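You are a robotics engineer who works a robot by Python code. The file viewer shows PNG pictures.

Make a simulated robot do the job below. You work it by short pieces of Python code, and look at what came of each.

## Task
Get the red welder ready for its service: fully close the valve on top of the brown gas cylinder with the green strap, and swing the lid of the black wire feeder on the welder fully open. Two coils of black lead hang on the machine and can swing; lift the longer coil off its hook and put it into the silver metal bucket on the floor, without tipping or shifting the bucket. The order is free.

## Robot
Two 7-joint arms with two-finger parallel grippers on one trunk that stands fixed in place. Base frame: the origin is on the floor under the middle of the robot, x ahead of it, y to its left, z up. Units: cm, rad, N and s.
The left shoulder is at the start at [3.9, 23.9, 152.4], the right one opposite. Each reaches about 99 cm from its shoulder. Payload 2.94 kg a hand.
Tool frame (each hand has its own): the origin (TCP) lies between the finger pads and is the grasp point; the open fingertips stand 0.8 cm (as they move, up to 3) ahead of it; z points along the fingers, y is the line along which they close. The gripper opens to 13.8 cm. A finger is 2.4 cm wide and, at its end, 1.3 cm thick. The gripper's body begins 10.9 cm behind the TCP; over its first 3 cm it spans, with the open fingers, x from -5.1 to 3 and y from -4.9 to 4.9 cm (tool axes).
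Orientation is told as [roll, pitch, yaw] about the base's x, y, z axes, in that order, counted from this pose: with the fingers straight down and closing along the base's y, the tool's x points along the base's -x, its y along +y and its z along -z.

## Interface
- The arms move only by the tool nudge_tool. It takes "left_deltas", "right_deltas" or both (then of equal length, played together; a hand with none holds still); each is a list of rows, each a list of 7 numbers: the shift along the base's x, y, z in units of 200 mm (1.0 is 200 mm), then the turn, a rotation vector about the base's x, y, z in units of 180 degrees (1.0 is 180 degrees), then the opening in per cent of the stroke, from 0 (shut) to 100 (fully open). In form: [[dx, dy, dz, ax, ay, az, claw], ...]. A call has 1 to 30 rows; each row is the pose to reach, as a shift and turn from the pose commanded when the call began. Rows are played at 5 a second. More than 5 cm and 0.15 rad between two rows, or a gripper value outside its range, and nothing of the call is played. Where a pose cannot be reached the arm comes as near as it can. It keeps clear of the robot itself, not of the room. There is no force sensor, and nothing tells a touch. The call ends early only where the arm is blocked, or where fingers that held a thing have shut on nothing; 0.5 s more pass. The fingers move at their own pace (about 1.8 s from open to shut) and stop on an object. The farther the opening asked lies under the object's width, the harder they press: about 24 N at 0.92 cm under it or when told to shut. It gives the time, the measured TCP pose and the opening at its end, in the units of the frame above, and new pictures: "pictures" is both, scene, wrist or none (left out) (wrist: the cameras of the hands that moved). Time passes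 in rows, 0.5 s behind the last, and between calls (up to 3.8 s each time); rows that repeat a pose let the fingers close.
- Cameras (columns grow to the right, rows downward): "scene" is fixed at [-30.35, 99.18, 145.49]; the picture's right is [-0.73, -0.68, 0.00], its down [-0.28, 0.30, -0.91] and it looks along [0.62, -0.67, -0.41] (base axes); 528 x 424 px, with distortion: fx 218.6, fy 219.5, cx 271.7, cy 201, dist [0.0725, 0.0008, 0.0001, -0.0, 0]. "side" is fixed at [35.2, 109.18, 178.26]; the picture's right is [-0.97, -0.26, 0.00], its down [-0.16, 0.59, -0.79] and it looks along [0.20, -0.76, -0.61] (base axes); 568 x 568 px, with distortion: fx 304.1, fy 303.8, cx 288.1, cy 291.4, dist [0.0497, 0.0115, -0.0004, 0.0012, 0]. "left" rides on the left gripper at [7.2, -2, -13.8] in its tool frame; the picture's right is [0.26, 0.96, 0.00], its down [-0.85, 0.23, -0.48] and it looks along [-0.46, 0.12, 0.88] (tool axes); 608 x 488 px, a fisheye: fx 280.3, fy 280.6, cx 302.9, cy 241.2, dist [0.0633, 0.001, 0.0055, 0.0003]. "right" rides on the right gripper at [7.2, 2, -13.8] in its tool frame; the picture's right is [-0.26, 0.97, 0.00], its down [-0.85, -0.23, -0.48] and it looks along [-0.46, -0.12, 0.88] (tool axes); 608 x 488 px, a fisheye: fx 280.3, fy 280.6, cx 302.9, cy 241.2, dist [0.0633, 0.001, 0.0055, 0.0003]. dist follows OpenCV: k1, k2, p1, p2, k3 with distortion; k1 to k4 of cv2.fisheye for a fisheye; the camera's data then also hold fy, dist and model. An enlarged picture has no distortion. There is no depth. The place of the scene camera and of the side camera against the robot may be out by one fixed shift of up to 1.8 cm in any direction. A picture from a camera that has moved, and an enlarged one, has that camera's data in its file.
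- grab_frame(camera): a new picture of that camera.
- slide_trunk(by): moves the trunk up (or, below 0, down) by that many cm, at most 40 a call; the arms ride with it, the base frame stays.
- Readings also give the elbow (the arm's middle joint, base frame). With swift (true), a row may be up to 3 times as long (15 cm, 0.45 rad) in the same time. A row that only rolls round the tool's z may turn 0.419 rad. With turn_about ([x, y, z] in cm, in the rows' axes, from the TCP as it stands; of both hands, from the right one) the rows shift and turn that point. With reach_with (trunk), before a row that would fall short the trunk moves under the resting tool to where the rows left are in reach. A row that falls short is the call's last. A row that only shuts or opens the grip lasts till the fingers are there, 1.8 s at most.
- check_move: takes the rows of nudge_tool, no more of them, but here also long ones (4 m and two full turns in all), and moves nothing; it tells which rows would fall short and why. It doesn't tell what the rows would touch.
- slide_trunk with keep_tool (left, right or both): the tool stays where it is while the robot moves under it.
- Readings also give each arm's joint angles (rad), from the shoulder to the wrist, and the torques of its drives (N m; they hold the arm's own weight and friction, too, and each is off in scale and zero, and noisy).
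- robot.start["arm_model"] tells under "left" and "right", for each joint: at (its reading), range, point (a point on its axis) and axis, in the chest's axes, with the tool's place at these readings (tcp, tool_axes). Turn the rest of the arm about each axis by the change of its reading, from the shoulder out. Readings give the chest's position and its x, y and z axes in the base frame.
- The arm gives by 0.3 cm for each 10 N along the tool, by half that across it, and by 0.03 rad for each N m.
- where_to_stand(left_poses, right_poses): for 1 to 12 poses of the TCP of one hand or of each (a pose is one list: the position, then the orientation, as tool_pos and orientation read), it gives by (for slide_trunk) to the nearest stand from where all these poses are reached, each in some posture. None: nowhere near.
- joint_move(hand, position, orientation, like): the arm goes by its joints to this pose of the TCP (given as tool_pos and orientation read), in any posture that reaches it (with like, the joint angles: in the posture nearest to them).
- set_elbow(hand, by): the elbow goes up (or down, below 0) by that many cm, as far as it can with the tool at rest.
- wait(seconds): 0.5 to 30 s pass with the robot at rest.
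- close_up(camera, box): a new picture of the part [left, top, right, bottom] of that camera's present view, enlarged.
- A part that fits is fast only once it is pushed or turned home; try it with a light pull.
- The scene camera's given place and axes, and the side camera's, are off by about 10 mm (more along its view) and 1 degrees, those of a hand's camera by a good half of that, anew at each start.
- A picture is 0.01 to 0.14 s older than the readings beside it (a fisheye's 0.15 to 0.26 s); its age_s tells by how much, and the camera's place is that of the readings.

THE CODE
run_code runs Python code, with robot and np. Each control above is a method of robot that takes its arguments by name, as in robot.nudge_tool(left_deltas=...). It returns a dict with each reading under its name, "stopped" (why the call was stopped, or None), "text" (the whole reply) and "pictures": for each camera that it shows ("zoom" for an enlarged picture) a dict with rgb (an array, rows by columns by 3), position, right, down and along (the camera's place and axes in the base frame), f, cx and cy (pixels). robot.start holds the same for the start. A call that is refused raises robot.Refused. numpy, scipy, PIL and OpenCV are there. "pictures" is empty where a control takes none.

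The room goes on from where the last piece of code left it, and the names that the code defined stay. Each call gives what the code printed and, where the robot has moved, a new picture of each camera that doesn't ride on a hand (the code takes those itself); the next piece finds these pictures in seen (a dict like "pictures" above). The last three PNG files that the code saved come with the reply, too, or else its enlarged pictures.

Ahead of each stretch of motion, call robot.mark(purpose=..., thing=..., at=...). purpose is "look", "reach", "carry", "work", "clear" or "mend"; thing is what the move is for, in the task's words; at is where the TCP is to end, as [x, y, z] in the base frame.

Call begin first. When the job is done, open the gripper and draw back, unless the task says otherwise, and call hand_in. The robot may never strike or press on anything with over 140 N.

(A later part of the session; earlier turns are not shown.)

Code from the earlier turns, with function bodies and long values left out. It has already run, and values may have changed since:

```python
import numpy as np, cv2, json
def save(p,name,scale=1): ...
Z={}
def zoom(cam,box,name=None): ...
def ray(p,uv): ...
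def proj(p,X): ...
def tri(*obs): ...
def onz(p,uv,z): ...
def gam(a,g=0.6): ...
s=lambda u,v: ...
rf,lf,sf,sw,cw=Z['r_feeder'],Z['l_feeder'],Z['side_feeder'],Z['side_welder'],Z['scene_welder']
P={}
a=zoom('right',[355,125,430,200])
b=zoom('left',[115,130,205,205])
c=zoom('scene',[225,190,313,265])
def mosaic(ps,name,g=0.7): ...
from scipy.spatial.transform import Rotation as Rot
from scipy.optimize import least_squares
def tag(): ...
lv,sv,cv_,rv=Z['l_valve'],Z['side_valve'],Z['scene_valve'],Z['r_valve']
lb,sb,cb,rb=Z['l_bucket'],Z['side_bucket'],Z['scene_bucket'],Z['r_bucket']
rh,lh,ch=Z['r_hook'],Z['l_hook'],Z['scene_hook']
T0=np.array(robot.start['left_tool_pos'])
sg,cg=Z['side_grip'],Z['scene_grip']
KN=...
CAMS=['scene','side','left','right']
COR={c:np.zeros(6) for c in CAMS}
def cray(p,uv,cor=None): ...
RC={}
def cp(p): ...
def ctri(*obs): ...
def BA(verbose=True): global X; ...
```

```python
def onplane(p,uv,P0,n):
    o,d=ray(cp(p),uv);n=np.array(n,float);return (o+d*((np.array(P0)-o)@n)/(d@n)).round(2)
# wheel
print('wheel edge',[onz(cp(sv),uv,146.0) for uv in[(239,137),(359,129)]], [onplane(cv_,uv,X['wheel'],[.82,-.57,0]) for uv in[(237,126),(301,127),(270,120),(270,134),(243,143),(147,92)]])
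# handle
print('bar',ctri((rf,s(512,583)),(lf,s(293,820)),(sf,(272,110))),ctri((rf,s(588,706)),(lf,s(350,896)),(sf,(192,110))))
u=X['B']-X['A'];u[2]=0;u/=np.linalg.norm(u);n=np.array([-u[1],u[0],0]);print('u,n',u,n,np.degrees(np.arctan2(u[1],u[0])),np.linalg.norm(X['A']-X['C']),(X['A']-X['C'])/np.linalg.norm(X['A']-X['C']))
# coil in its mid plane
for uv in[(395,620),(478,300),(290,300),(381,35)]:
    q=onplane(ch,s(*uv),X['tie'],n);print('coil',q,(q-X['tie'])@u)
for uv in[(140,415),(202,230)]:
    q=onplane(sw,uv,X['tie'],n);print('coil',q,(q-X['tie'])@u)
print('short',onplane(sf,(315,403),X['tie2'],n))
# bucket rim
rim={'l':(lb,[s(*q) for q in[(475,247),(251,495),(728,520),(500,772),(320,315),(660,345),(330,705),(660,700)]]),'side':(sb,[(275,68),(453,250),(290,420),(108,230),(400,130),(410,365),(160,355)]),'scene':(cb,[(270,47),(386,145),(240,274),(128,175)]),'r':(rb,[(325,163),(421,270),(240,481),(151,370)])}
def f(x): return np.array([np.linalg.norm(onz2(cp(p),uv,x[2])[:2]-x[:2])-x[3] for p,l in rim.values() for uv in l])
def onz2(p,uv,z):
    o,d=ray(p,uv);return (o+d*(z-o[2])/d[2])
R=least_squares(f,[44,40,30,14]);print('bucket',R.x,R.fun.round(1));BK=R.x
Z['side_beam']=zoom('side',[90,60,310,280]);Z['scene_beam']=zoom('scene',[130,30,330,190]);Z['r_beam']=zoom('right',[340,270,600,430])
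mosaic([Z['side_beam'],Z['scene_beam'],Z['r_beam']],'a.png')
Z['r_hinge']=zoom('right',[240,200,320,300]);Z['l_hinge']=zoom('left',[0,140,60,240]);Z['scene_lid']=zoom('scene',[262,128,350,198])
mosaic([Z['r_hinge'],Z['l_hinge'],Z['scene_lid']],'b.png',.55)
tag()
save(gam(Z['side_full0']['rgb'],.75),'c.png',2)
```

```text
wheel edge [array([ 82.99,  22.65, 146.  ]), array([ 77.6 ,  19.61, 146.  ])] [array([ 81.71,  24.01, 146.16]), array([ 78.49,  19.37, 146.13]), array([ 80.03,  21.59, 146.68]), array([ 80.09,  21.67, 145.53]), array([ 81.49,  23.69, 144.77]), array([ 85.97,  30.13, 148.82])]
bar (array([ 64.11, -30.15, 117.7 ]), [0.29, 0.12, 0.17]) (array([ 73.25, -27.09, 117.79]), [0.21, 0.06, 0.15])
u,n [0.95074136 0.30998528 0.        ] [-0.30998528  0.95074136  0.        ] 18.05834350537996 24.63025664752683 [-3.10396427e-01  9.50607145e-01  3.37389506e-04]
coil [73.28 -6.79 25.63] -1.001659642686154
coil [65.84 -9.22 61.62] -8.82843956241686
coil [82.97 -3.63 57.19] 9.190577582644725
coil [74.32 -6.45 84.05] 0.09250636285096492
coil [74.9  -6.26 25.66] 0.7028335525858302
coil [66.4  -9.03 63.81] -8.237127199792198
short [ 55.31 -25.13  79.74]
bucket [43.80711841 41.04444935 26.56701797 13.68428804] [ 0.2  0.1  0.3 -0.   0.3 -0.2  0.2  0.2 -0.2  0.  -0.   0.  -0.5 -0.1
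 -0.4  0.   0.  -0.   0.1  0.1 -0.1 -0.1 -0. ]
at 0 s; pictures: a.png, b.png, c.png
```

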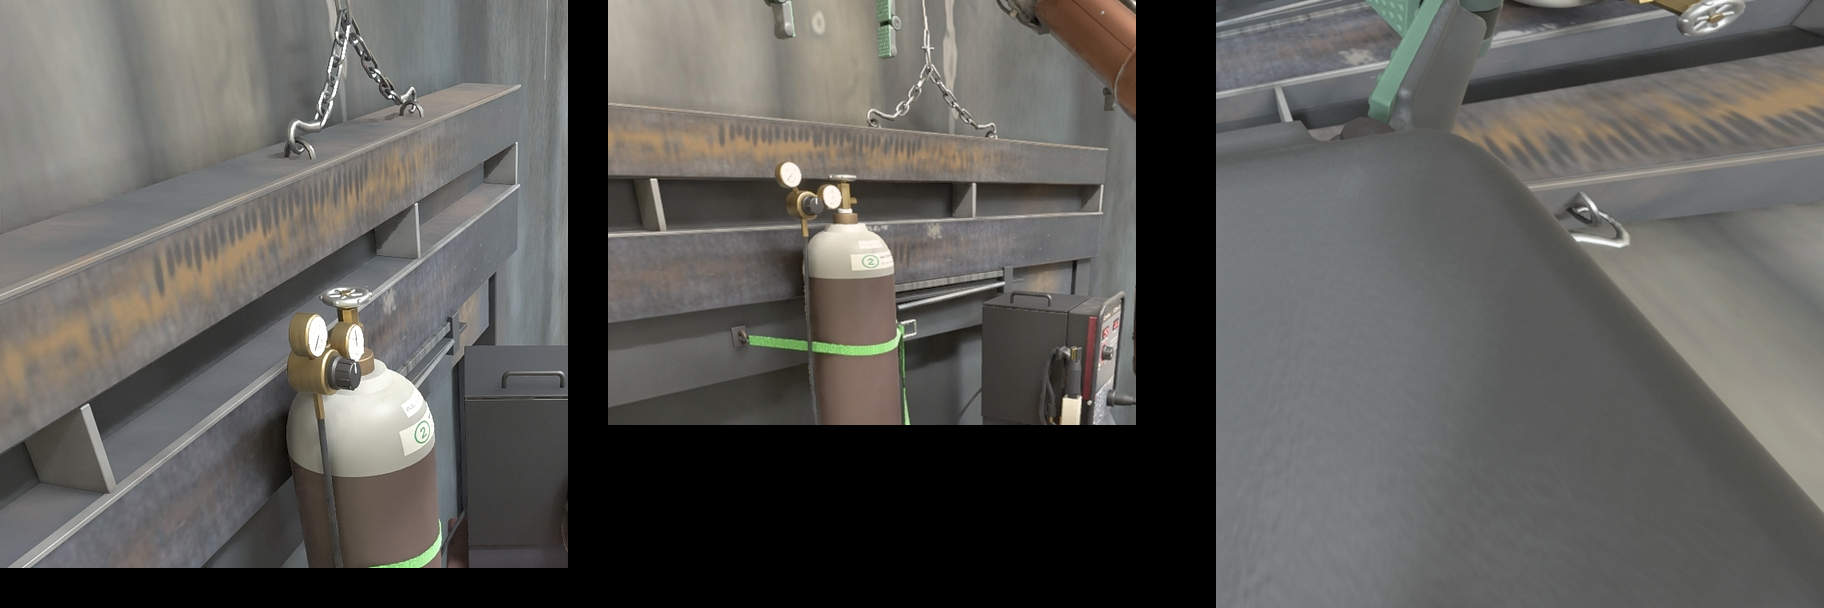

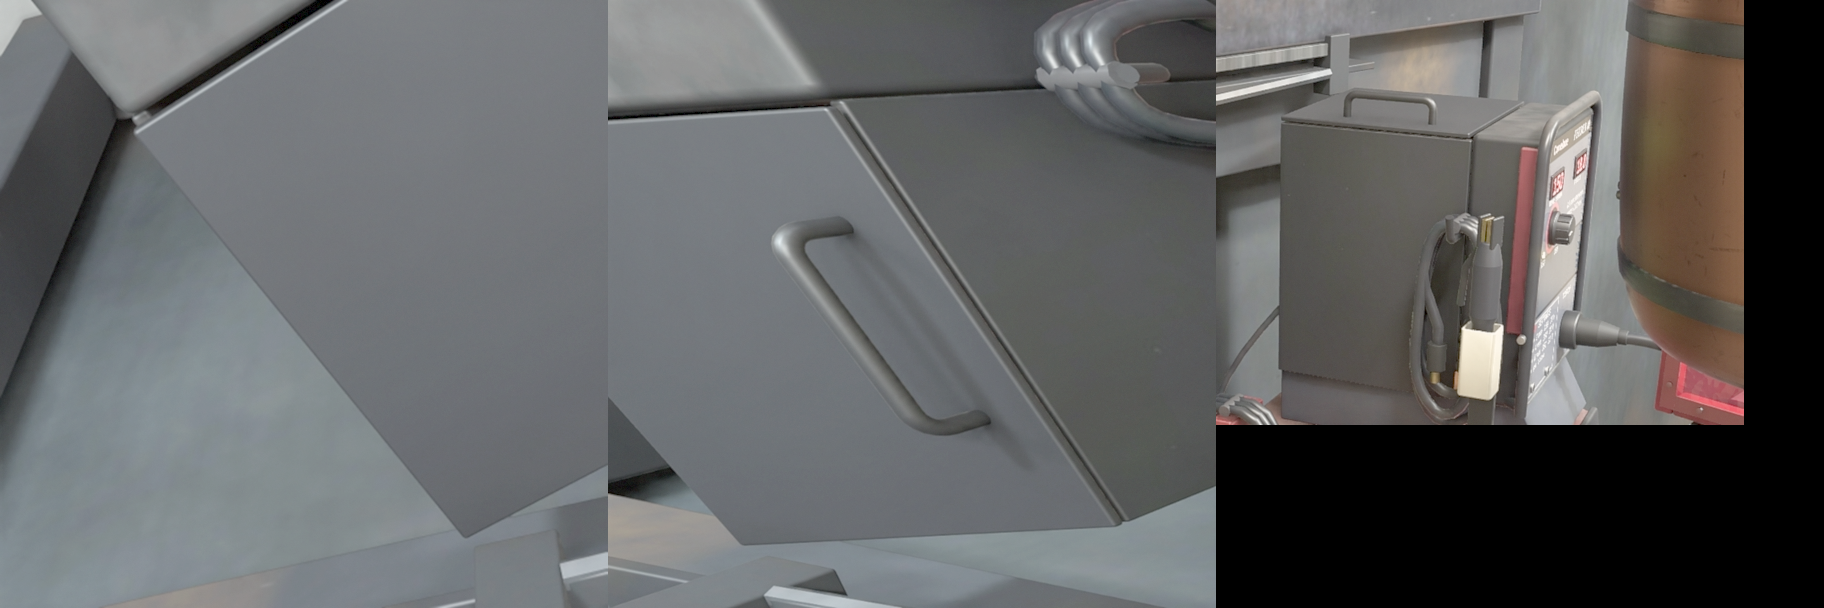

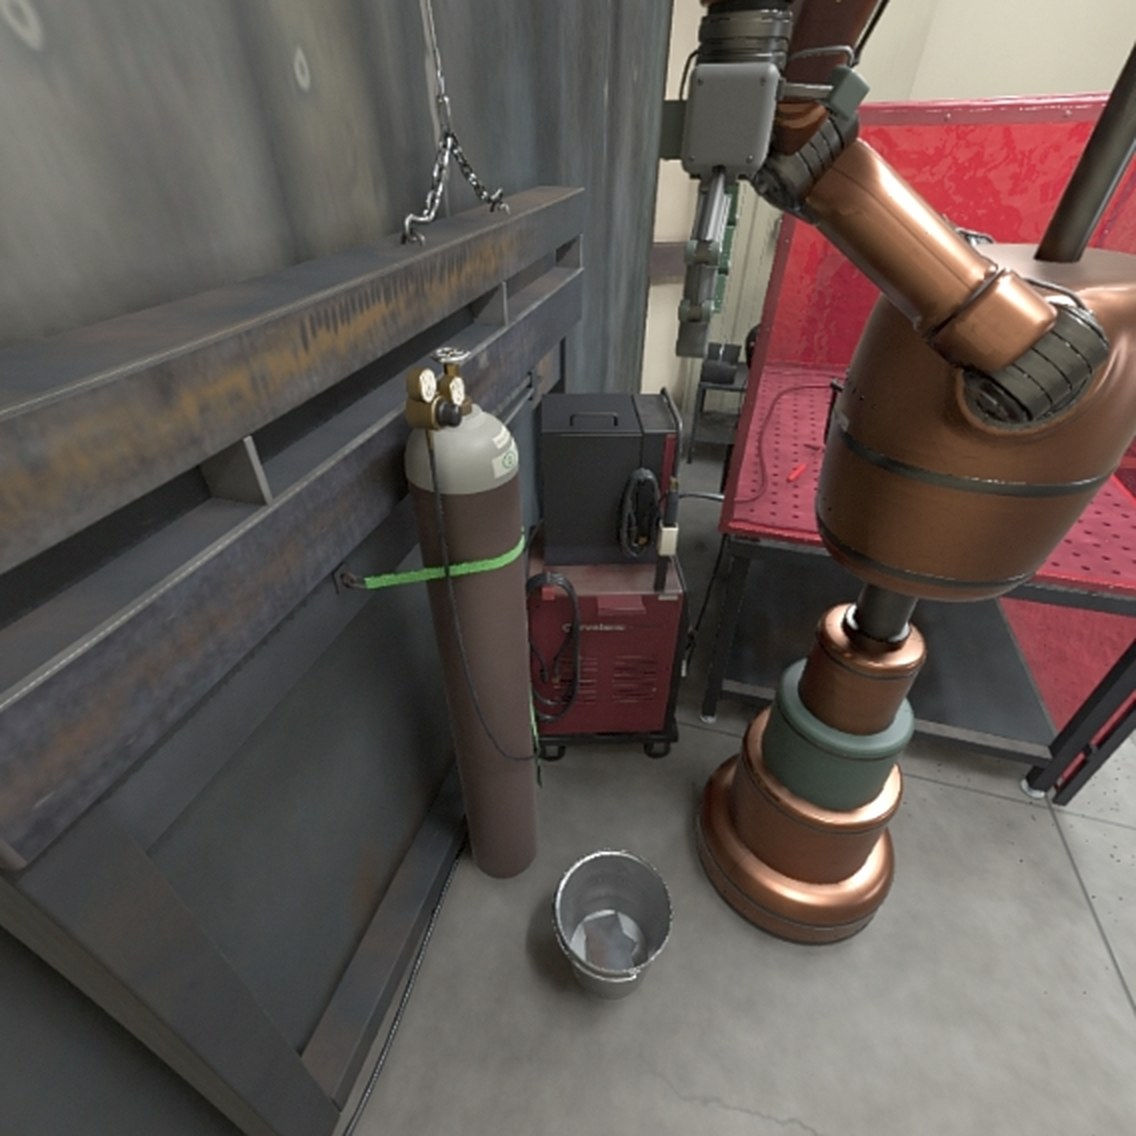

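```python
sB,cB,rB=Z['side_beam'],Z['scene_beam'],Z['r_beam']
P['wheel'].append((rB,(498,15)))
P['rib']=[(sB,(420,257)),(cB,(367,216)),(rB,(62,88))]
P['rib2']=[(sB,(116,489)),(cB,(58,230)),(Z['l_full0'],s(436,605))]
P['ribt']=[(sB,(418,203)),(cB,(369,183))]
P['rib2t']=[(sB,(88,404)),(cB,(48,178))]
P['btop']=[(sB,(521,87)),(cB,(500,149))]
P['chain']=[(sB,(346,22)),(cB,(321,66))]
BA(False)
for k in['wheel','rib','rib2','ribt','rib2t','btop','chain','gbar','gflow','A','B','C','D','tie','lip1','lip2']: print(k,ctri(*P[k]))
S0,C0,L0,R0=Z['side_full0'],Z['scene_full0'],Z['l_full0'],Z['r_full0']
print('screen low corner',ctri((sf,(483,345)),(rf,s(232,125)),(lf,s(429,570))))
print('screen top',[onplane(S0,uv,[0,-47,0],[0,1,0]) for uv in[(430,52),(555,46),(361,266),(550,293)]])
print('plug top',ctri((sf,(395,240)),(rf,s(640,207)),(lf,s(423,688))))
print('hose',ctri((sw,(120,470)),(ch,s(240,588))))
def ori(R):
    R0=np.diag([-1.,1,-1]);return Rot.from_matrix(R@R0.T).as_euler('xyz')
def mat(o): return Rot.from_euler('xyz',o).as_matrix()@np.diag([-1.,1,-1])
w=X['wheel']
print(robot.where_to_stand(left_poses=[[w[0],w[1],148,0,0,y] for y in(0,1.5,-1.5)])['text'])
print(robot.where_to_stand(right_poses=[[w[0],w[1],148,0,0,y] for y in(0,1.5,-1.5)])['text'])
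d=(np.array([w[0],w[1],148])-T0)/20
print(robot.check_move(left_deltas=[[d[0],d[1],0,0,0,0,70],[*d,0,0,0,70]])['text'])
```

```text
scene [-0.75  0.14 -0.89] [ 0.23  0.45 -0.36]
side [-0.73  0.96  0.6 ] [-0.39 -0.01 -0.71]
left [-0.02  0.15 -0.01] [-0.58 -0.17  0.07]
right [0.05 0.14 0.01] [0.05 0.51 0.15]
cost 21.77413213945422
wheel (array([ 79.75,  21.92, 146.65]), [0.19, 0.03, 0.17])
rib (array([ 90.33, -29.02, 136.83]), [0.19, 0.05, 0.2])
rib2 (array([ 90.2 ,  54.64, 137.03]), [0.1, 0.18, 0.11])
ribt (array([ 90.37, -29.85, 145.27]), [0.01, 0.01])
rib2t (array([ 90.42,  54.37, 145.68]), [0.07, 0.07])
btop (array([ 89.34, -94.01, 156.1 ]), [0.02, 0.02])
chain (array([ 94.08, -16.15, 171.13]), [0.22, 0.22])
gbar (array([ 76.9 ,  26.85, 142.77]), [0.06, 0.15, 0.15])
gflow (array([ 77.04,  35.35, 146.55]), [0.1, 0.08, 0.17])
A (array([ 57.24, -28.9 , 114.86]), [0.01, 0.11, 0.07, 0.18])
B (array([ 80.03, -21.47, 114.88]), [0.08, 0.07, 0.1, 0.14])
C (array([ 64.91, -52.27, 114.89]), [0.18, 0.11, 0.08])
D (array([ 87.6 , -44.93, 115.07]), [0.06, 0.14, 0.11])
tie (array([74.33, -6.47, 83.18]), [0.07, 0.16, 0.11, 0.22])
lip1 (array([71.82, -3.58, 82.18]), [0.12, 0.02, 0.13])
lip2 (array([74.7 , -2.81, 82.07]), [0.01, 0.02, 0.02])
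screen low corner (array([ 34.91, -41.58,  82.1 ]), [0.32, 0.13, 0.4])
screen top [array([ 24.46, -47.  , 174.81]), array([-13.81, -47.  , 174.89]), array([ 33.66, -47.  ,  78.81]), array([-59.25, -47.  ,  78.98])]
plug top (array([ 46.81, -18.39, 109.57]), [0.4, 0.13, 0.45])
hose (array([70.57, 14.88, 42.46]), [0.74, 0.74])
by: None
by: None
left hand would fall short: row 1, 2 (row 1: joint 6 at its end (1 is at the shoulder); short by 13.4 cm and 0.0 rad; no clear posture reaches the last pose from here; it does with the tool turned by [0.0, -0.524, 0.0] rad about the base axes; with reach_with the robot looks for a place from which the rows are in reach)
at 0 s; pictures: scene, side
```

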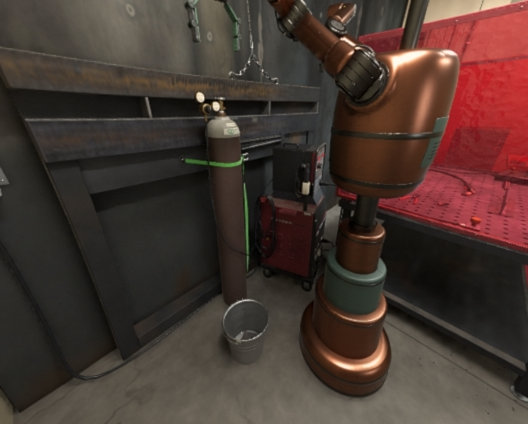

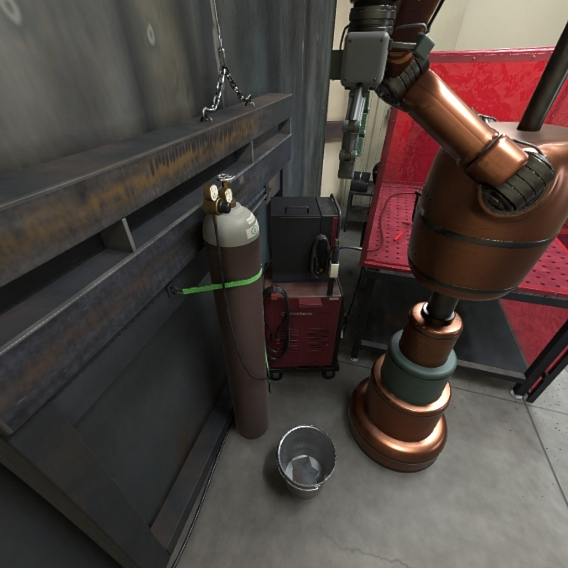

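```python
from scipy.spatial.transform import Slerp
ST=dict(robot.start);LOG=[dict(robot.start)]
def upd(r):
    for k,v in r.items():
        if k!='pictures': ST[k]=v
    LOG.append({k:v for k,v in r.items() if k!='pictures'});return r
def meas(h): return np.array(ST[h+'_tool_pos'],float),mat(ST[h+'_orientation'])
CMD={h:meas(h) for h in('left','right')};GR={'left':100,'right':100}
def rows(h,poses,base=None):
    p0,R0=CMD[h] if base is None else base
    return [[*map(float,(p-p0)/20),*map(float,Rot.from_matrix(R@R0.T).as_rotvec()/np.pi),float(g)] for p,R,g in poses]
def Rz(a): return Rot.from_euler('z',a,degrees=True).as_matrix()
def tilt(psi,th): return Rz(psi)@Rot.from_euler('y',-th,degrees=True).as_matrix()@np.diag([-1.,1,-1])
AM=robot.start['arm_model']
def fk(h,q,chest=None):
    m=AM[h];R=np.eye(3);t=np.zeros(3);pts=[];ax=[]
    for i in range(7):
        p=np.array(m['point'][i]);a=np.array(m['axis'][i]);a=a/np.linalg.norm(a)
        pts.append(R@p+t);ax.append(R@a)
        Ri=Rot.from_rotvec(a*(q[i]-m['at'][i])).as_matrix()
        t=t+R@(p-Ri@p);R=R@Ri
    c=np.array(ST['chest position'] if chest is None else chest)
    return R@np.array(m['tcp'])+t+c,R@np.array(m['tool_axes']).T,np.array(pts)+c,np.array(ax)
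Cw=np.array([79.75,21.9,146.1])
def vpose(psi,th,g,back=0,off=(0.35,0,2.3)):
    R=tilt(psi,th);return Cw-R@(np.array(off)+[0,0,back]),R,g
for th in(35,45,55):
  for a,b in((50,-50),(60,-60),(70,-70)):
    ps=[vpose(a,th,62,7),vpose(a,th,62)]+[vpose(x,th,62) for x in np.linspace(a,b,9)[1:]]
    r=robot.check_move(left_deltas=rows('left',ps));print(th,a,b,r['text'])
print({k:v for k,v in r.items()})
Z['r_screen']=zoom('right',[150,0,290,100]);Z['side_screen']=zoom('side',[335,90,445,280]);Z['scene_screen']=zoom('scene',[330,0,528,160]);tag()
mosaic([Z['r_screen'],Z['side_screen'],Z['scene_screen']],'a.png')
```

```text
35 50 -50 left hand would fall short: row 1, 2, 3, 4 (row 1: joint 7 at its end (1 is at the shoulder); short by 9.9 cm and 0.209 rad; another posture of the arm reaches the last pose; with reach_with the robot looks for a place from which the rows are in reach)
35 60 -60 left hand would fall short: row 1, 2, 3, 4 (row 1: joint 7 at its end (1 is at the shoulder); short by 13.8 cm and 0.349 rad; another posture of the arm reaches the last pose; with reach_with the robot looks for a place from which the rows are in reach)
35 70 -70 left hand would fall short: row 1, 2, 3, 4, 5 (row 1: joint 7 at its end (1 is at the shoulder); short by 16.9 cm and 0.454 rad; another posture of the arm reaches the last pose; with reach_with the robot looks for a place from which the rows are in reach)
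45 50 -50 left hand would fall short: row 1, 2, 3, 4 (row 1: joint 2, 7 at its end (1 is at the shoulder); short by 9.6 cm and 0.244 rad; another posture of the arm reaches the last pose; with reach_with the robot looks for a place from which the rows are in reach)
45 60 -60 left hand would fall short: row 1, 2, 3, 4 (row 1: joint 2, 7 at its end (1 is at the shoulder); short by 13.5 cm and 0.349 rad; another posture of the arm reaches the last pose; with reach_with the robot looks for a place from which the rows are in reach)
45 70 -70 left hand would fall short: row 1, 2, 3, 4, 5 (row 1: joint 7 at its end (1 is at the shoulder); short by 16.8 cm and 0.471 rad; another posture of the arm reaches the last pose; with reach_with the robot looks for a place from which the rows are in reach)
55 50 -50 left hand would fall short: row 1, 2, 3, 4 (row 1: joint 2, 7 at its end (1 is at the shoulder); short by 10.2 cm and 0.279 rad; another posture of the arm reaches the last pose; with reach_with the robot looks for a place from which the rows are in reach)
55 60 -60 left hand would fall short: row 1, 2, 3, 4 (row 1: joint 2, 7 at its end (1 is at the shoulder); short by 13.6 cm and 0.384 rad; another posture of the arm reaches the last pose; with reach_with the robot looks for a place from which the rows are in reach)
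55 70 -70 left hand would fall short: row 1, 2, 3, 4, 5 (row 1: joint 2, 7 at its end (1 is at the shoulder); short by 16.8 cm and 0.506 rad; another posture of the arm reaches the last pose; with reach_with the robot looks for a place from which the rows are in reach)
{'stopped': None, 'text': 'left hand would fall short: row 1, 2, 3, 4, 5 (row 1: joint 2, 7 at its end (1 is at the shoulder); short by 16.8 cm and 0.506 rad; another posture of the arm reaches the last pose; with reach_with the robot looks for a place from which the rows are in reach)', 'left hand would fall short': 'row 1, 2, 3, 4, 5 (row 1: joint 2, 7 at its end (1 is at the shoulder); short by 16.8 cm and 0.506 rad; another posture of the arm reaches the last pose; with reach_with the robot looks for a place from which the rows are in reach)', 'pictures': {}}
at 0 s; pictures: scene, side, a.png
```

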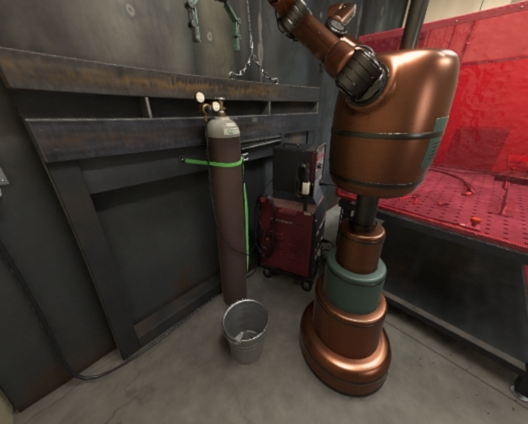

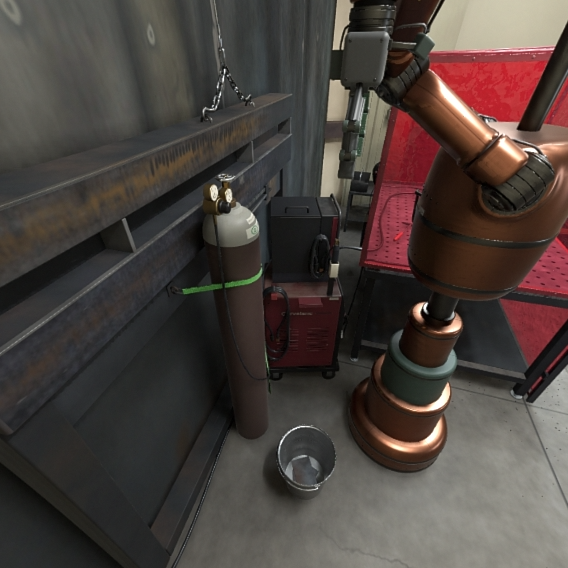

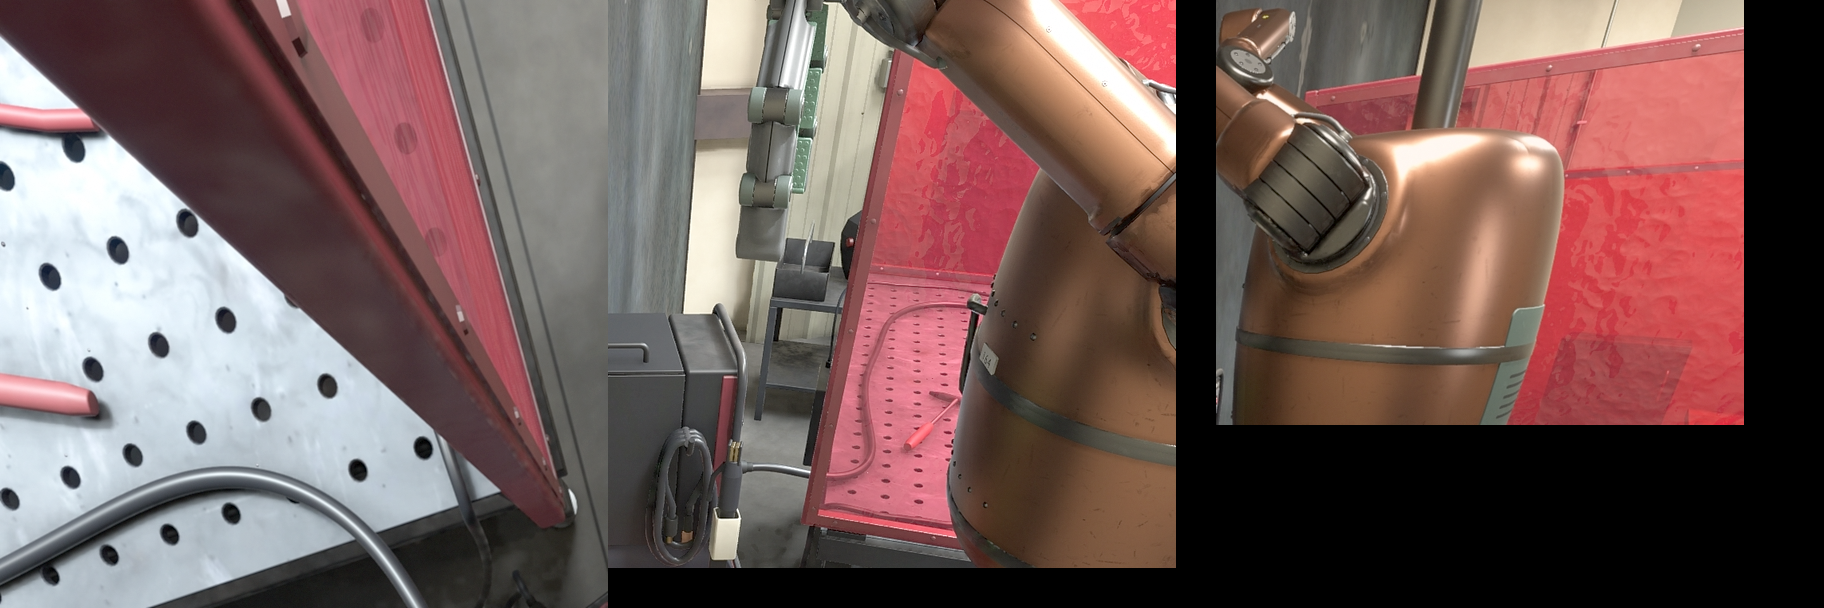

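```python
rS,sS,cS=Z['r_screen'],Z['side_screen'],Z['scene_screen']
for a,b in[((460,313),(267,220)),((285,8),(293,92)),((516,412),(242,330)),((545,465),(203,509))]: print(ctri((rS,a),(sS,b)))
print([onplane(cS,uv,[0,-41.5,0],[0,1,0]) for uv in[(91,92),(200,75),(520,30)]],[onplane(S0,uv,[0,-41.5,0],[0,1,0]) for uv in[(430,52),(555,46)]])
print([onplane(rS,uv,[34.9,0,0],[1,0,0]) for uv in[(535,525),(300,305),(5,38),(250,10),(400,255)]])
def dik(h,q,p,R,chest=None,it=30,lam=2.):
    q=np.array(q,float);lim=np.array(AM[h]['range'])
    for _ in range(it):
        t,Rc,pts,ax=fk(h,q,chest)
        e=np.concatenate([p-t,30*Rot.from_matrix(R@Rc.T).as_rotvec()])
        if np.linalg.norm(e)<0.01:break
        J=np.concatenate([np.cross(ax,t-pts).T,30*ax.T])
        free=np.ones(7,bool)
        for k in range(3):
            Jf=J*free;dq=Jf.T@np.linalg.solve(Jf@Jf.T+lam**2*np.eye(6)*.1,e)
            bad=((q<=lim[:,0]+.031)&(dq<0))|((q>=lim[:,1]-.031)&(dq>0))
            if not bad.any():break
            free&=~bad
        dq*=min(1,.3/np.abs(dq).max())
        q=np.clip(q+dq,lim[:,0]+.03,lim[:,1]-.03)
    return q,np.linalg.norm(e)
def interp(a,b,n=None,sp=4.,sr=.12,ease=False):
    (p0,R0,g0),(p1,R1,g1)=a,b
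    rv=Rot.from_matrix(R1@R0.T).as_rotvec()
    if n is None: n=int(np.ceil(max(np.linalg.norm(p1-p0)/sp,np.linalg.norm(rv)/sr,1)))
    ts=np.arange(1,n+1)/n
    return [(p0+(p1-p0)*t,Rot.from_rotvec(rv*t).as_matrix()@R0,g0+(g1-g0)*t) for t in ts]
def sim(h,poses,q=None,start=None,chest=None,every=1,pr=True):
    q=np.array(ST[h+'_joint angles'] if q is None else q);cur=(*fk(h,q,chest)[:2],0);out=[]
    for i,ps in enumerate(poses):
        for p,R,g in interp(cur,ps,sp=2,sr=.06): q,e=dik(h,q,p,R,chest)
        cur=ps;pts=fk(h,q,chest)[2];out.append((q,e,pts))
        if pr and(i%every==0 or i==len(poses)-1): print(i,q.round(2),'err',round(e,1),'elb',pts[3].round(0),'wr',pts[5].round(0))
    return out
FL=Rz(180)
def vpose(psi,th,g,back=0,off=(0.35,0,2.3),flip=True):
    R=tilt(psi,th);return Cw-R@(np.array(off)+[0,0,back]),(R@FL if flip else R),g
rng=np.random.default_rng(0)
def sols(h,ps,chest=None,N=40):
    lim=np.array(AM[h]['range']);out=[]
    for _ in range(N):
        q,e=dik(h,rng.uniform(lim[:,0],lim[:,1]),ps[0],ps[1],chest,it=80)
        if e<.1 and all(np.abs(q-o).max()>.4 for o in out): out.append(q)
    return sorted(out,key=lambda q:q[2])
for flip in(False,True):
    print('flip',flip)
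    for q in sols('left',vpose(60,42,62,flip=flip)):
        o=sim('left',[vpose(x,42,62,flip=flip) for x in(30,0,-30,-60)],q=q,pr=False)
        print(q.round(2),fk('left',q)[2][3].round(0),'->',o[-1][0].round(2),max(round(x[1],1) for x in o))
```

```text
(array([ 32.42, -37.79, 137.72]), [0.05, 0.05])
(array([ 32.24, -37.45, 154.35]), [0.01, 0.01])
(array([ 32.81, -38.15, 121.  ]), [0.12, 0.12])
(array([ 32.41, -39.53,  87.1 ]), [1.34, 1.34])
[array([ 36.07, -41.5 , 175.95]), array([ 15.67, -41.5 , 175.89]), array([-26.05, -41.5 , 175.19])] [array([ 24.86, -41.5 , 174.89]), array([-12.06, -41.5 , 174.97])]
[array([ 34.9 , -41.96,  85.96]), array([ 34.9 , -39.6 , 151.42]), array([ 34.9 , -39.33, 161.31]), array([ 34.9 , -36.85, 160.25]), array([ 34.9 , -37.16, 152.07])]
flip False
code10:19: RuntimeWarning: divide by zero encountered in scalar divide
  dq*=min(1,.3/np.abs(dq).max())
[ 2.15  0.33 -2.4   0.9   2.03 -1.34  1.74] [ 37.  17. 170.] -> [ 1.78  0.96 -1.52  0.94  2.38 -1.16 -0.77] 0.0
[ 1.99  0.39 -2.06  0.44 -1.43  1.53 -1.77] [ 39.  20. 166.] -> [ 1.27  1.38 -0.96  1.46 -1.59  0.92 -2.97] 27.2
[ 2.01  0.45 -1.98  0.93  1.62 -1.53  1.8 ] [ 39.  22. 167.] -> [ 1.71  0.96 -1.36  0.97  2.24 -1.2  -0.71] 0.0
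[ 1.72  0.45 -1.3   0.89  0.99 -1.84  1.7 ] [ 41.  24. 158.] -> [ 1.49  0.89 -0.85  1.01  1.84 -1.38 -0.59] 0.0
[ 1.79  0.42 -1.11  0.5  -2.35  1.75 -1.82] [ 41.  23. 161.] -> [ 1.54  1.41 -1.35  1.48 -1.48  0.77 -2.97] 26.5
[ 1.68  0.37 -0.64  0.58 -2.83  1.86 -1.91] [ 41.  23. 158.] -> [ 1.49  1.42 -1.28  1.48 -1.48  0.8  -2.97] 27.3
[ 1.6  -0.04  0.26  0.5  -0.7  -1.77  1.16] [ 40.  12. 152.] -> [ 1.46  0.29  0.55  0.87  0.44 -1.95 -0.9 ] 0.0
[ 1.56 -0.07  0.63  0.89  2.04  1.8  -2.41] [ 40.  12. 150.] -> [ 1.09  0.02  0.05  1.45  2.83  1.57 -2.97] 38.5
[ 1.68 -0.2   1.06  0.93  1.66  1.62 -2.47] [ 38.   8. 152.] -> [ 1.09  0.02  0.05  1.45  2.83  1.57 -2.97] 38.5
[ 1.83 -0.18  1.56  0.45 -1.9  -1.49  1.1 ] [ 38.   7. 156.] -> [ 1.96  0.3   2.22  0.55 -1.31 -1.6  -1.38] 0.0
[ 2.13 -0.11  2.24  0.82  0.67  1.21 -2.25] [ 35.   7. 165.] -> [ 1.89  0.24  2.54  0.06  0.81  1.24 -2.97] 37.1
flip True
[ 2.07  0.33 -2.54  0.47 -0.96  1.42  1.35] [ 38.  19. 167.] -> [ 1.69  0.92 -1.7   0.65 -0.52  1.24 -1.11] 0.0
[ 2.15  0.32 -2.42  0.9   2.05 -1.33 -1.41] [ 37.  17. 170.] -> [ 1.42  1.34 -1.14  1.66  1.67 -0.89 -2.97] 18.4
[ 1.98  0.39 -2.02  0.44 -1.47  1.54  1.37] [ 39.  21. 165.] -> [ 1.61  0.9  -1.41  0.61 -0.77  1.31 -1.06] 0.0
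[ 2.    0.46 -1.96  0.93  1.6  -1.54 -1.34] [ 39.  22. 167.] -> [ 1.42  1.34 -1.14  1.66  1.67 -0.89 -2.97] 18.3
[ 1.84  0.42 -1.32  0.47 -2.15  1.7   1.35] [ 40.  22. 162.] -> [ 1.49  0.83 -0.9   0.55 -1.22  1.44 -1.  ] 0.0
[ 1.67  0.41 -1.16  0.86  0.85 -1.88 -1.49] [ 41.  24. 157.] -> [ 1.33  1.27 -0.97  1.66  1.57 -0.99 -2.97] 16.3
[ 1.72  0.4  -0.83  0.54 -2.63  1.82  1.28] [ 41.  23. 159.] -> [ 1.42  0.74 -0.49  0.54 -1.61  1.55 -0.99] 0.0
[ 1.56  0.04 -0.07  0.56 -0.37 -1.85 -1.92] [ 40.  14. 151.] -> [ 1.34  1.25 -0.97  1.66  1.55 -1.   -2.97] 15.0
[1.52 0.08 0.28 0.83 2.41 1.91 0.86] [ 41.  17. 150.] -> [ 1.54  0.23  1.27  0.84  2.83  1.95 -1.4 ] 0.0
[ 1.58 -0.12  0.75  0.91  1.92  1.75  0.71] [ 39.  11. 150.] -> [ 1.54  0.23  1.27  0.84  2.83  1.95 -1.4 ] 0.0
[ 2.12 -0.13  2.21  0.83  0.7   1.22  0.87] [ 35.   6. 164.] -> [ 2.06  0.34  2.54  1.01  1.54  1.5  -1.8 ] 0.0
at 0 s; pictures: none, as the robot has not moved
```

```python
import warnings;warnings.filterwarnings('ignore')
for th in(35,45,55):
  for a,b in((55,-60),(62,-66),(68,-72)):
    st=[vpose(x,th,62) for x in np.linspace(a,b,7)]
    ps=[vpose(a,th,62,7)]+st+st[::-1][1:]+st[1:]
    r=robot.check_move(left_deltas=rows('left',ps));print(th,a,b,r['text'])
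st=[vpose(x,45,62) for x in np.linspace(60,-60,5)]
o=sim('left',interp((*CMD['left'],100),vpose(60,45,62,7),5)+st+st[::-1][1:])
```

```text
35 55 -60 left hand would fall short: row 5, 12, 17 (row 5: the arm is stretched; short by 0.3 cm and 4.555 rad; another posture of the arm reaches the last pose; with reach_with the robot looks for a place from which the rows are in reach)
35 62 -66 left hand would fall short: row 5, 12, 17 (row 5: the arm is stretched; short by 0.3 cm and 4.608 rad; another posture of the arm reaches the last pose; with reach_with the robot looks for a place from which the rows are in reach)
35 68 -72 left hand would fall short: row 1, 2, 5, 12, 15, 16, 17 (row 1: the arm is stretched; short by 2.5 cm and 0.087 rad; the last pose is in reach with the trunk moved by 5.0 cm; with reach_with the robot looks for a place from which the rows are in reach)
45 55 -60 left hand would fall short: row 4, 5, 12, 13, 14, 15, 16, 17 (row 4: the arm would meet the other arm; short by 0.5 cm and 0.384 rad; another posture of the arm reaches the last pose; with reach_with the robot looks for a place from which the rows are in reach)
45 62 -66 left hand would fall short: row 4, 5, 12, 13, 14, 15, 16, 17 (row 4: the arm would meet the other arm; short by 0.5 cm and 0.367 rad; another posture of the arm reaches the last pose; with reach_with the robot looks for a place from which the rows are in reach)
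45 68 -72 left hand would fall short: row 5, 12, 13, 14, 15, 16, 17 (row 5: the arm is stretched; short by 0.4 cm and 4.485 rad; another posture of the arm reaches the last pose; with reach_with the robot looks for a place from which the rows are in reach)
55 55 -60 left hand would fall short: row 5, 12, 13, 14, 15, 16, 17 (row 5: the arm is stretched; short by 0.4 cm and 4.346 rad; another posture of the arm reaches the last pose; with reach_with the robot looks for a place from which the rows are in reach)
55 62 -66 left hand would fall short: row 5, 12, 13, 14, 15, 16, 17 (row 5: the arm is stretched; short by 0.5 cm and 4.398 rad; another posture of the arm reaches the last pose; with reach_with the robot looks for a place from which the rows are in reach)
55 68 -72 left hand would fall short: row 5, 12, 13, 14, 15, 16, 17 (row 5: the arm is stretched; short by 0.5 cm and 4.433 rad; another posture of the arm reaches the last pose; with reach_with the robot looks for a place from which the rows are in reach)
0 [ 2.14 -0.03  1.52  1.68  0.97  1.86  1.32] err 0.0 elb [ 35.   9. 169.] wr [ 49.  38. 185.]
1 [ 2.11 -0.19  1.57  1.56  1.02  1.78  1.18] err 0.0 elb [ 34.   4. 165.] wr [ 56.  27. 182.]
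2 [ 2.08 -0.29  1.6   1.41  1.07  1.68  1.04] err 0.0 elb [ 33.   2. 162.] wr [ 61.  16. 178.]
3 [ 2.05 -0.34  1.62  1.2   1.11  1.57  0.89] err 0.0 elb [ 32.   1. 160.] wr [ 65.   8. 175.]
4 [ 2.01 -0.31  1.63  0.94  1.15  1.44  0.73] err 0.0 elb [ 34.   2. 160.] wr [ 67.   1. 171.]
5 [ 1.92 -0.28  1.65  0.96  1.17  1.34  0.72] err 0.0 elb [ 35.   4. 157.] wr [ 70.   5. 166.]
6 [ 2.22 -0.36  2.19  1.51  1.43  0.84 -0.18] err 0.0 elb [ 30.  -1. 163.] wr [ 63.  12. 166.]
7 [ 2.28 -0.23  2.38  1.67  1.89  0.94 -1.12] err 0.0 elb [ 31.   2. 167.] wr [ 60.  22. 166.]
8 [ 2.2   0.    2.4   1.53  1.89  1.27 -1.63] err 0.0 elb [ 35.  10. 169.] wr [ 63.  32. 166.]
9 [ 2.02  0.28  2.4   1.05  1.72  1.59 -1.84] err 0.0 elb [ 39.  21. 166.] wr [ 70.  39. 166.]
10 [ 2.2   0.01  2.4   1.53  1.89  1.27 -1.63] err 0.0 elb [ 35.  10. 169.] wr [ 63.  32. 166.]
11 [ 2.28 -0.23  2.38  1.67  1.89  0.94 -1.12] err 0.0 elb [ 31.   2. 167.] wr [ 60.  22. 166.]
12 [ 2.23 -0.35  2.22  1.51  1.41  0.83 -0.18] err 0.0 elb [ 30.  -1. 163.] wr [ 63.  12. 166.]
13 [ 2.01 -0.25  1.87  0.93  0.99  1.26  0.77] err 0.0 elb [ 35.   4. 160.] wr [ 70.   5. 166.]
at 0 s; pictures: scene, side
```

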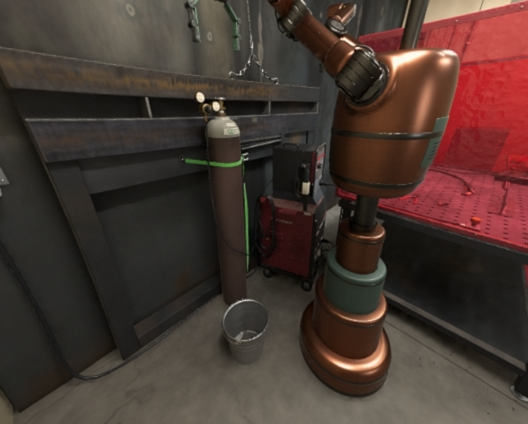

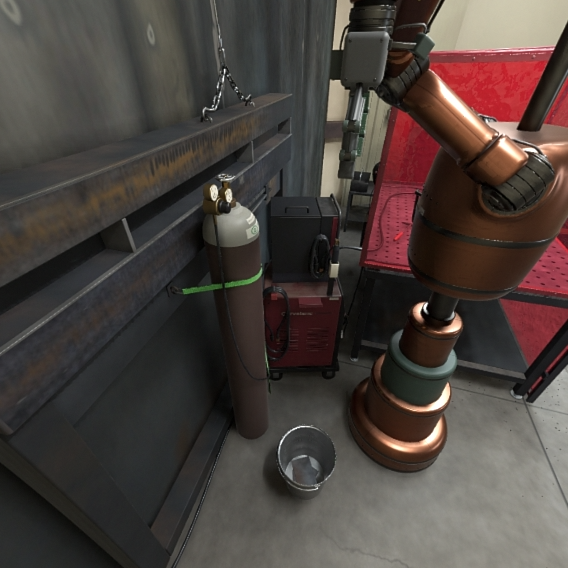

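```python
def rows(h,poses,base=None):
    p0,R0=CMD[h] if base is None else base
    out=[];prev=np.zeros(3)
    for p,R,g in poses:
        v=Rot.from_matrix(R@R0.T).as_rotvec();a=np.linalg.norm(v)
        if a>1e-6:
            w=v*(1-2*np.pi/a)
            if np.linalg.norm(w-prev)<np.linalg.norm(v-prev): v=w
        prev=v;out.append([*map(float,(p-p0)/20),*map(float,v/np.pi),float(g)])
    return out
lH,cL,rH=Z['l_hinge'],Z['scene_lid'],Z['r_hinge']
ez=np.array([0,0,1.])
u=X['B']-X['A']+X['D']-X['C'];u[2]=0;u/=np.linalg.norm(u);n=np.array([-u[1],u[0],0])
H=(X['C']+X['D'])/2
def L(p): return np.array([(p-H)@u,(p-H)@n,(p-H)[2]]).round(2)
# bar as line along u: intersect in n-z plane
def line_nz(obs):
    A=[];b=[]
    for p,uv in obs:
        o,d=ray(cp(p),uv);m=np.cross(d,u);m/=np.linalg.norm(m);A.append([m@n,m[2]]);b.append(m@(o-H))
    A=np.array(A);x=np.linalg.lstsq(A,b,rcond=None)[0];return x.round(2),(A@x-b).round(2)
print('bar',line_nz([(lH,(242,335)),(cL,(174,96)),(sf,(231,109)),(rf,s(551,645))]))
print('feet',L(onz(cp(lH),(242,226),115)),L(onz(cp(lH),(377,417),115)),L(X['A']),L(X['B']),L(X['C']),H)
print('rail',L(ctri((cL,(334,127)),(sf,(404,130)),(rf,s(447,295)))[0]))
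def lidpt(phi,a,b,uo=0):
    c,s_=np.cos(np.radians(phi)),np.sin(np.radians(phi))
    return H+HO[0]*n+HO[1]*ez+uo*u+(a-HO[0])*(c*n+s_*ez)+(b-HO[1])*(-s_*n+c*ez)
HO=np.array([0.2,-0.3])
def lidR(e,al):
    e,al=np.radians([e,al]);d=-(np.cos(e)*n+np.sin(e)*ez);z=np.cos(al)*u+np.sin(al)*d;y=np.sin(e)*n-np.cos(e)*ez
    return np.stack([np.cross(y,z),y,z],1)
def clear(pts):
    best=1e9
    for a,b in((pts[1],pts[3]),(pts[3],pts[4]),(pts[4],pts[5])):
        for t in np.linspace(0,1,30):
            p=a+(b-a)*t;d=np.linalg.norm([max(p[0]-35,0),max(p[1]+37.5,-40.5-p[1],0),max(p[2]-175.5,0)]);best=min(best,d)
    return round(best,1)
for al in(35,45,55,65):
    ps=[]
    for phi in(0,30,60,80,90,95,100,105):
        R=lidR(max(55+phi*.4,phi),al);ps.append((lidpt(phi,21.35,3.1,-1.5)-R[:,2]*1.0,R,0))
    o=sim('right',ps,pr=False);print('pinch',al,[(clear(x[2]),round(x[1],1)) for x in o],o[-3][0].round(2),o[-3][2][3].round(0))
    ps=[]
    for phi in(0,30,60,80,90,95,100,105,110):
        R=lidR(30+phi*.6,al);ps.append((lidpt(phi,21.35,1.9,-1.5)+R[:,1]*7.5+R[:,2]*1.0,R,0))
    o=sim('right',ps,pr=False);print('hook ',al,[(clear(x[2]),round(x[1],1)) for x in o],o[-3][0].round(2),o[-3][2][3].round(0))
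```

```text
bar (array([21.44,  3.2 ]), array([-0.04, -0.02,  0.06,  0.01]))
feet [-6.06 21.28  0.06] [ 4.87 21.18  0.06] [-11.98  24.62  -0.07] [ 1.197e+01  2.464e+01 -2.000e-02] [-1.195e+01  1.000e-02 -7.000e-02] [ 76.23432395 -48.60908751 114.93850429]
rail [-21.29  26.01   2.17]
pinch 35 [(np.float64(13.4), np.float64(7.1)), (np.float64(12.5), np.float64(0.2)), (np.float64(12.6), np.float64(0.0)), (np.float64(11.5), np.float64(0.0)), (np.float64(9.5), np.float64(0.0)), (np.float64(7.3), np.float64(0.0)), (np.float64(4.1), np.float64(0.0)), (np.float64(0.6), np.float64(0.0))] [1.79 0.48 2.39 1.35 2.13 1.39 1.25] [ 40. -31. 160.]
hook  35 [(np.float64(13.3), np.float64(16.1)), (np.float64(13.4), np.float64(8.0)), (np.float64(13.4), np.float64(0.0)), (np.float64(13.4), np.float64(0.0)), (np.float64(13.2), np.float64(0.0)), (np.float64(12.7), np.float64(0.0)), (np.float64(12.0), np.float64(0.0)), (np.float64(10.9), np.float64(0.0)), (np.float64(9.6), np.float64(0.0))] [1.89 0.3  2.45 1.6  2.24 1.31 1.08] [ 40. -23. 162.]
pinch 45 [(np.float64(13.4), np.float64(5.9)), (np.float64(13.5), np.float64(0.0)), (np.float64(13.5), np.float64(0.0)), (np.float64(11.4), np.float64(0.0)), (np.float64(9.0), np.float64(0.0)), (np.float64(6.4), np.float64(0.0)), (np.float64(2.6), np.float64(0.0)), (np.float64(0.0), np.float64(0.0))] [1.84 0.53 2.39 1.25 1.88 1.31 1.39] [ 40. -32. 162.]
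hook  45 [(np.float64(13.3), np.float64(15.1)), (np.float64(13.4), np.float64(7.5)), (np.float64(13.5), np.float64(0.0)), (np.float64(13.5), np.float64(0.0)), (np.float64(13.5), np.float64(0.0)), (np.float64(12.8), np.float64(0.0)), (np.float64(11.7), np.float64(0.0)), (np.float64(10.3), np.float64(0.0)), (np.float64(8.7), np.float64(0.0))] [1.95 0.34 2.46 1.54 1.98 1.19 1.21] [ 40. -24. 164.]
pinch 55 [(np.float64(13.4), np.float64(6.0)), (np.float64(13.5), np.float64(0.0)), (np.float64(13.5), np.float64(0.0)), (np.float64(11.3), np.float64(0.0)), (np.float64(8.2), np.float64(0.0)), (np.float64(4.8), np.float64(0.0)), (np.float64(0.3), np.float64(0.0)), (np.float64(0.0), np.float64(1.0))] [1.84 0.57 2.38 1.08 1.62 1.29 1.59] [ 39. -34. 162.]
hook  55 [(np.float64(13.3), np.float64(7.1)), (np.float64(13.5), np.float64(13.9)), (np.float64(13.5), np.float64(0.0)), (np.float64(13.5), np.float64(0.0)), (np.float64(13.5), np.float64(0.0)), (np.float64(12.9), np.float64(0.0)), (np.float64(11.4), np.float64(0.0)), (np.float64(9.7), np.float64(0.0)), (np.float64(7.5), np.float64(0.0))] [1.98 0.37 2.45 1.43 1.71 1.12 1.4 ] [ 39. -25. 165.]
pinch 65 [(np.float64(13.4), np.float64(5.0)), (np.float64(13.5), np.float64(0.0)), (np.float64(13.5), np.float64(0.0)), (np.float64(11.4), np.float64(0.0)), (np.float64(6.8), np.float64(0.0)), (np.float64(2.2), np.float64(0.0)), (np.float64(0.0), np.float64(1.2)), (np.float64(0.0), np.float64(4.0))] [1.77 0.63 2.35 0.79 1.43 1.36 1.83] [ 39. -36. 160.]
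hook  65 [(np.float64(13.3), np.float64(7.2)), (np.float64(13.5), np.float64(6.3)), (np.float64(13.5), np.float64(0.0)), (np.float64(13.5), np.float64(0.0)), (np.float64(13.5), np.float64(0.0)), (np.float64(13.2), np.float64(0.0)), (np.float64(11.4), np.float64(0.0)), (np.float64(9.1), np.float64(0.0)), (np.float64(5.9), np.float64(0.0))] [1.95 0.39 2.4  1.27 1.47 1.16 1.63] [ 39. -26. 165.]
at 0 s; pictures: none, as the robot has not moved
```

```python
BAR=(21.42,3.2)
def hookpose(phi,e,al,gap=0.0,dep=1.8,uo=-0.6,back=0,g=100):
    # bar axis crosses the far finger's back at 'dep' from the tip
    R=lidR(e,al);b=lidpt(phi,*BAR,uo)
    return b-R@np.array([0,-(6.9+1.3+0.5+gap),0.8-dep+back]),R,g
c0=np.array(ST['chest position'])
for dz in(0,-10,-20):
  for e0 in(50,60):
    for al in(55,70,85):
        ch_=c0+[0,0,dz]
        o=sim('right',[hookpose(0,e0,al,back=8),hookpose(0,e0,al)],chest=ch_,pr=False)
        q,e,pts=o[-1]
        base=(CMD['right'][0]+[0,0,dz],CMD['right'][1])
        r=robot.check_move(right_deltas=rows('right',[hookpose(0,e0,al,back=8),hookpose(0,e0,al)],base))
        print(dz,e0,al,q.round(2),round(e,1),pts[3].round(0),pts[5].round(0),r['text'][:170])
```

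```text
0 50 55 [ 1.75 -0.37  2.54  1.58  2.48  0.51  0.98] 11.0 [ 35.  -2. 148.] [ 59. -23. 132.] right hand would fall short: row 1, 2 (row 1: joint 2, 3 at its end (1 is at the shoulder); short by 23.2 cm and 0.506 rad; another posture of the arm reaches the last po
0 50 70 [ 1.84 -0.37  2.54  1.37  0.87  0.38  2.59] 6.4 [ 34.  -2. 151.] [ 62. -10. 130.] right hand would fall short: row 1, 2 (row 1: joint 2, 3 at its end (1 is at the shoulder); short by 20.9 cm and 0.384 rad; another posture of the arm reaches the last po
0 50 85 [ 1.87 -0.37  2.54  1.29  0.62  0.63  2.83] 2.0 [ 34.  -1. 152.] [ 63.  -8. 131.] right hand would fall short: row 1, 2 (row 1: joint 2, 3 at its end (1 is at the shoulder); short by 16.9 cm and 0.262 rad; another posture of the arm reaches the last po
0 60 55 [ 1.81 -0.37  2.54  1.68  2.4   0.7   1.11] 9.1 [ 34.  -2. 150.] [ 58. -24. 134.] right hand would fall short: row 1, 2 (row 1: joint 2, 3 at its end (1 is at the shoulder); short by 19.8 cm and 0.384 rad; another posture of the arm reaches the last po
0 60 70 [ 1.9  -0.37  2.54  1.54  1.5   0.54  1.98] 6.0 [ 34.  -1. 152.] [ 62. -15. 135.] right hand would fall short: row 1, 2 (row 1: joint 2, 3 at its end (1 is at the shoulder); short by 17.0 cm and 0.279 rad; another posture of the arm reaches the last po
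0 60 85 [ 1.93 -0.37  2.54  1.43  1.    0.66  2.45] 1.6 [ 34.  -1. 153.] [ 63. -11. 135.] right hand would fall short: row 1, 2 (row 1: joint 2, 3 at its end (1 is at the shoulder); short by 10.7 cm and 0.14 rad; another posture of the arm reaches the last pos
-10 50 55 [ 2.   -0.37  2.54  1.77  2.2   0.62  1.15] 10.3 [ 33.  -0. 145.] [ 58. -22. 133.] right hand would fall short: row 1, 2 (row 1: joint 2, 3 at its end (1 is at the shoulder); short by 16.8 cm and 0.436 rad; another posture of the arm reaches the last po
-10 50 70 [ 2.06 -0.37  2.54  1.56  1.11  0.52  2.24] 6.6 [ 32.   0. 147.] [ 62. -12. 132.] right hand would fall short: row 1, 2 (row 1: joint 2, 3 at its end (1 is at the shoulder); short by 14.6 cm and 0.332 rad; another posture of the arm reaches the last po
-10 50 85 [ 2.07 -0.37  2.54  1.43  0.71  0.71  2.64] 2.3 [ 32.   0. 147.] [ 63.  -8. 132.] right hand would fall short: row 1, 2 (row 1: joint 2, 3 at its end (1 is at the shoulder); short by 10.0 cm and 0.192 rad; another posture of the arm reaches the last po
-10 60 55 [ 2.04 -0.37  2.54  1.84  2.18  0.78  1.22] 8.2 [ 32.   0. 147.] [ 57. -23. 135.] right hand would fall short: row 1, 2 (row 1: joint 2, 3 at its end (1 is at the shoulder); short by 13.6 cm and 0.314 rad; another posture of the arm reaches the last po
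-10 60 70 [ 2.11 -0.37  2.54  1.68  1.47  0.66  1.9 ] 5.2 [ 31.   1. 149.] [ 61. -15. 136.] right hand would fall short: row 1, 2 (row 1: joint 2, 3 at its end (1 is at the shoulder); short by 10.8 cm and 0.209 rad; another posture of the arm reaches the last po
-10 60 85 [ 2.12 -0.37  2.54  1.55  1.01  0.77  2.35] 1.1 [ 31.   1. 149.] [ 62. -11. 135.] right hand would fall short: row 1, 2 (row 1: joint 2, 3 at its end (1 is at the shoulder); short by 3.4 cm and 0.052 rad; another posture of the arm reaches the last pos
-20 50 55 [ 2.22 -0.37  2.54  1.88  1.98  0.67  1.28] 8.4 [ 30.   2. 142.] [ 57. -20. 133.] right hand would fall short: row 1, 2 (row 1: joint 2, 3 at its end (1 is at the shoulder); short by 11.1 cm and 0.367 rad; another posture of the arm reaches the last po
-20 50 70 [ 2.27 -0.37  2.54  1.69  1.17  0.61  2.08] 5.1 [ 29.   2. 143.] [ 60. -12. 133.] right hand would fall short: row 1, 2 (row 1: joint 2, 3 at its end (1 is at the shoulder); short by 8.8 cm and 0.244 rad; another posture of the arm reaches the last pos
-20 50 85 [ 2.26 -0.37  2.54  1.53  0.74  0.79  2.51] 1.1 [ 29.   2. 143.] [ 61.  -8. 132.] right hand would fall short: row 1, 2 (row 1: joint 2, 3 at its end (1 is at the shoulder); short by 3.6 cm and 0.087 rad; another posture of the arm reaches the last pos
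-20 60 55 [ 2.26 -0.37  2.54  1.93  1.98  0.8   1.33] 6.1 [ 29.   2. 143.] [ 55. -21. 135.] right hand would fall short: row 1, 2 (row 1: joint 2, 3 at its end (1 is at the shoulder); short by 8.0 cm and 0.227 rad; another posture of the arm reaches the last pos
-20 60 70 [ 2.31 -0.37  2.54  1.78  1.39  0.74  1.89] 3.2 [ 28.   3. 144.] [ 58. -15. 136.] right hand would fall short: row 1, 2 (row 1: joint 2, 3 at its end (1 is at the shoulder); short by 4.9 cm and 0.122 rad; another posture of the arm reaches the last pos
-20 60 85 [ 2.3  -0.35  2.53  1.6   0.94  0.87  2.32] 0.0 [ 28.   2. 144.] [ 61. -10. 135.] every row is in reach
at 0 s; pictures: scene, side
```

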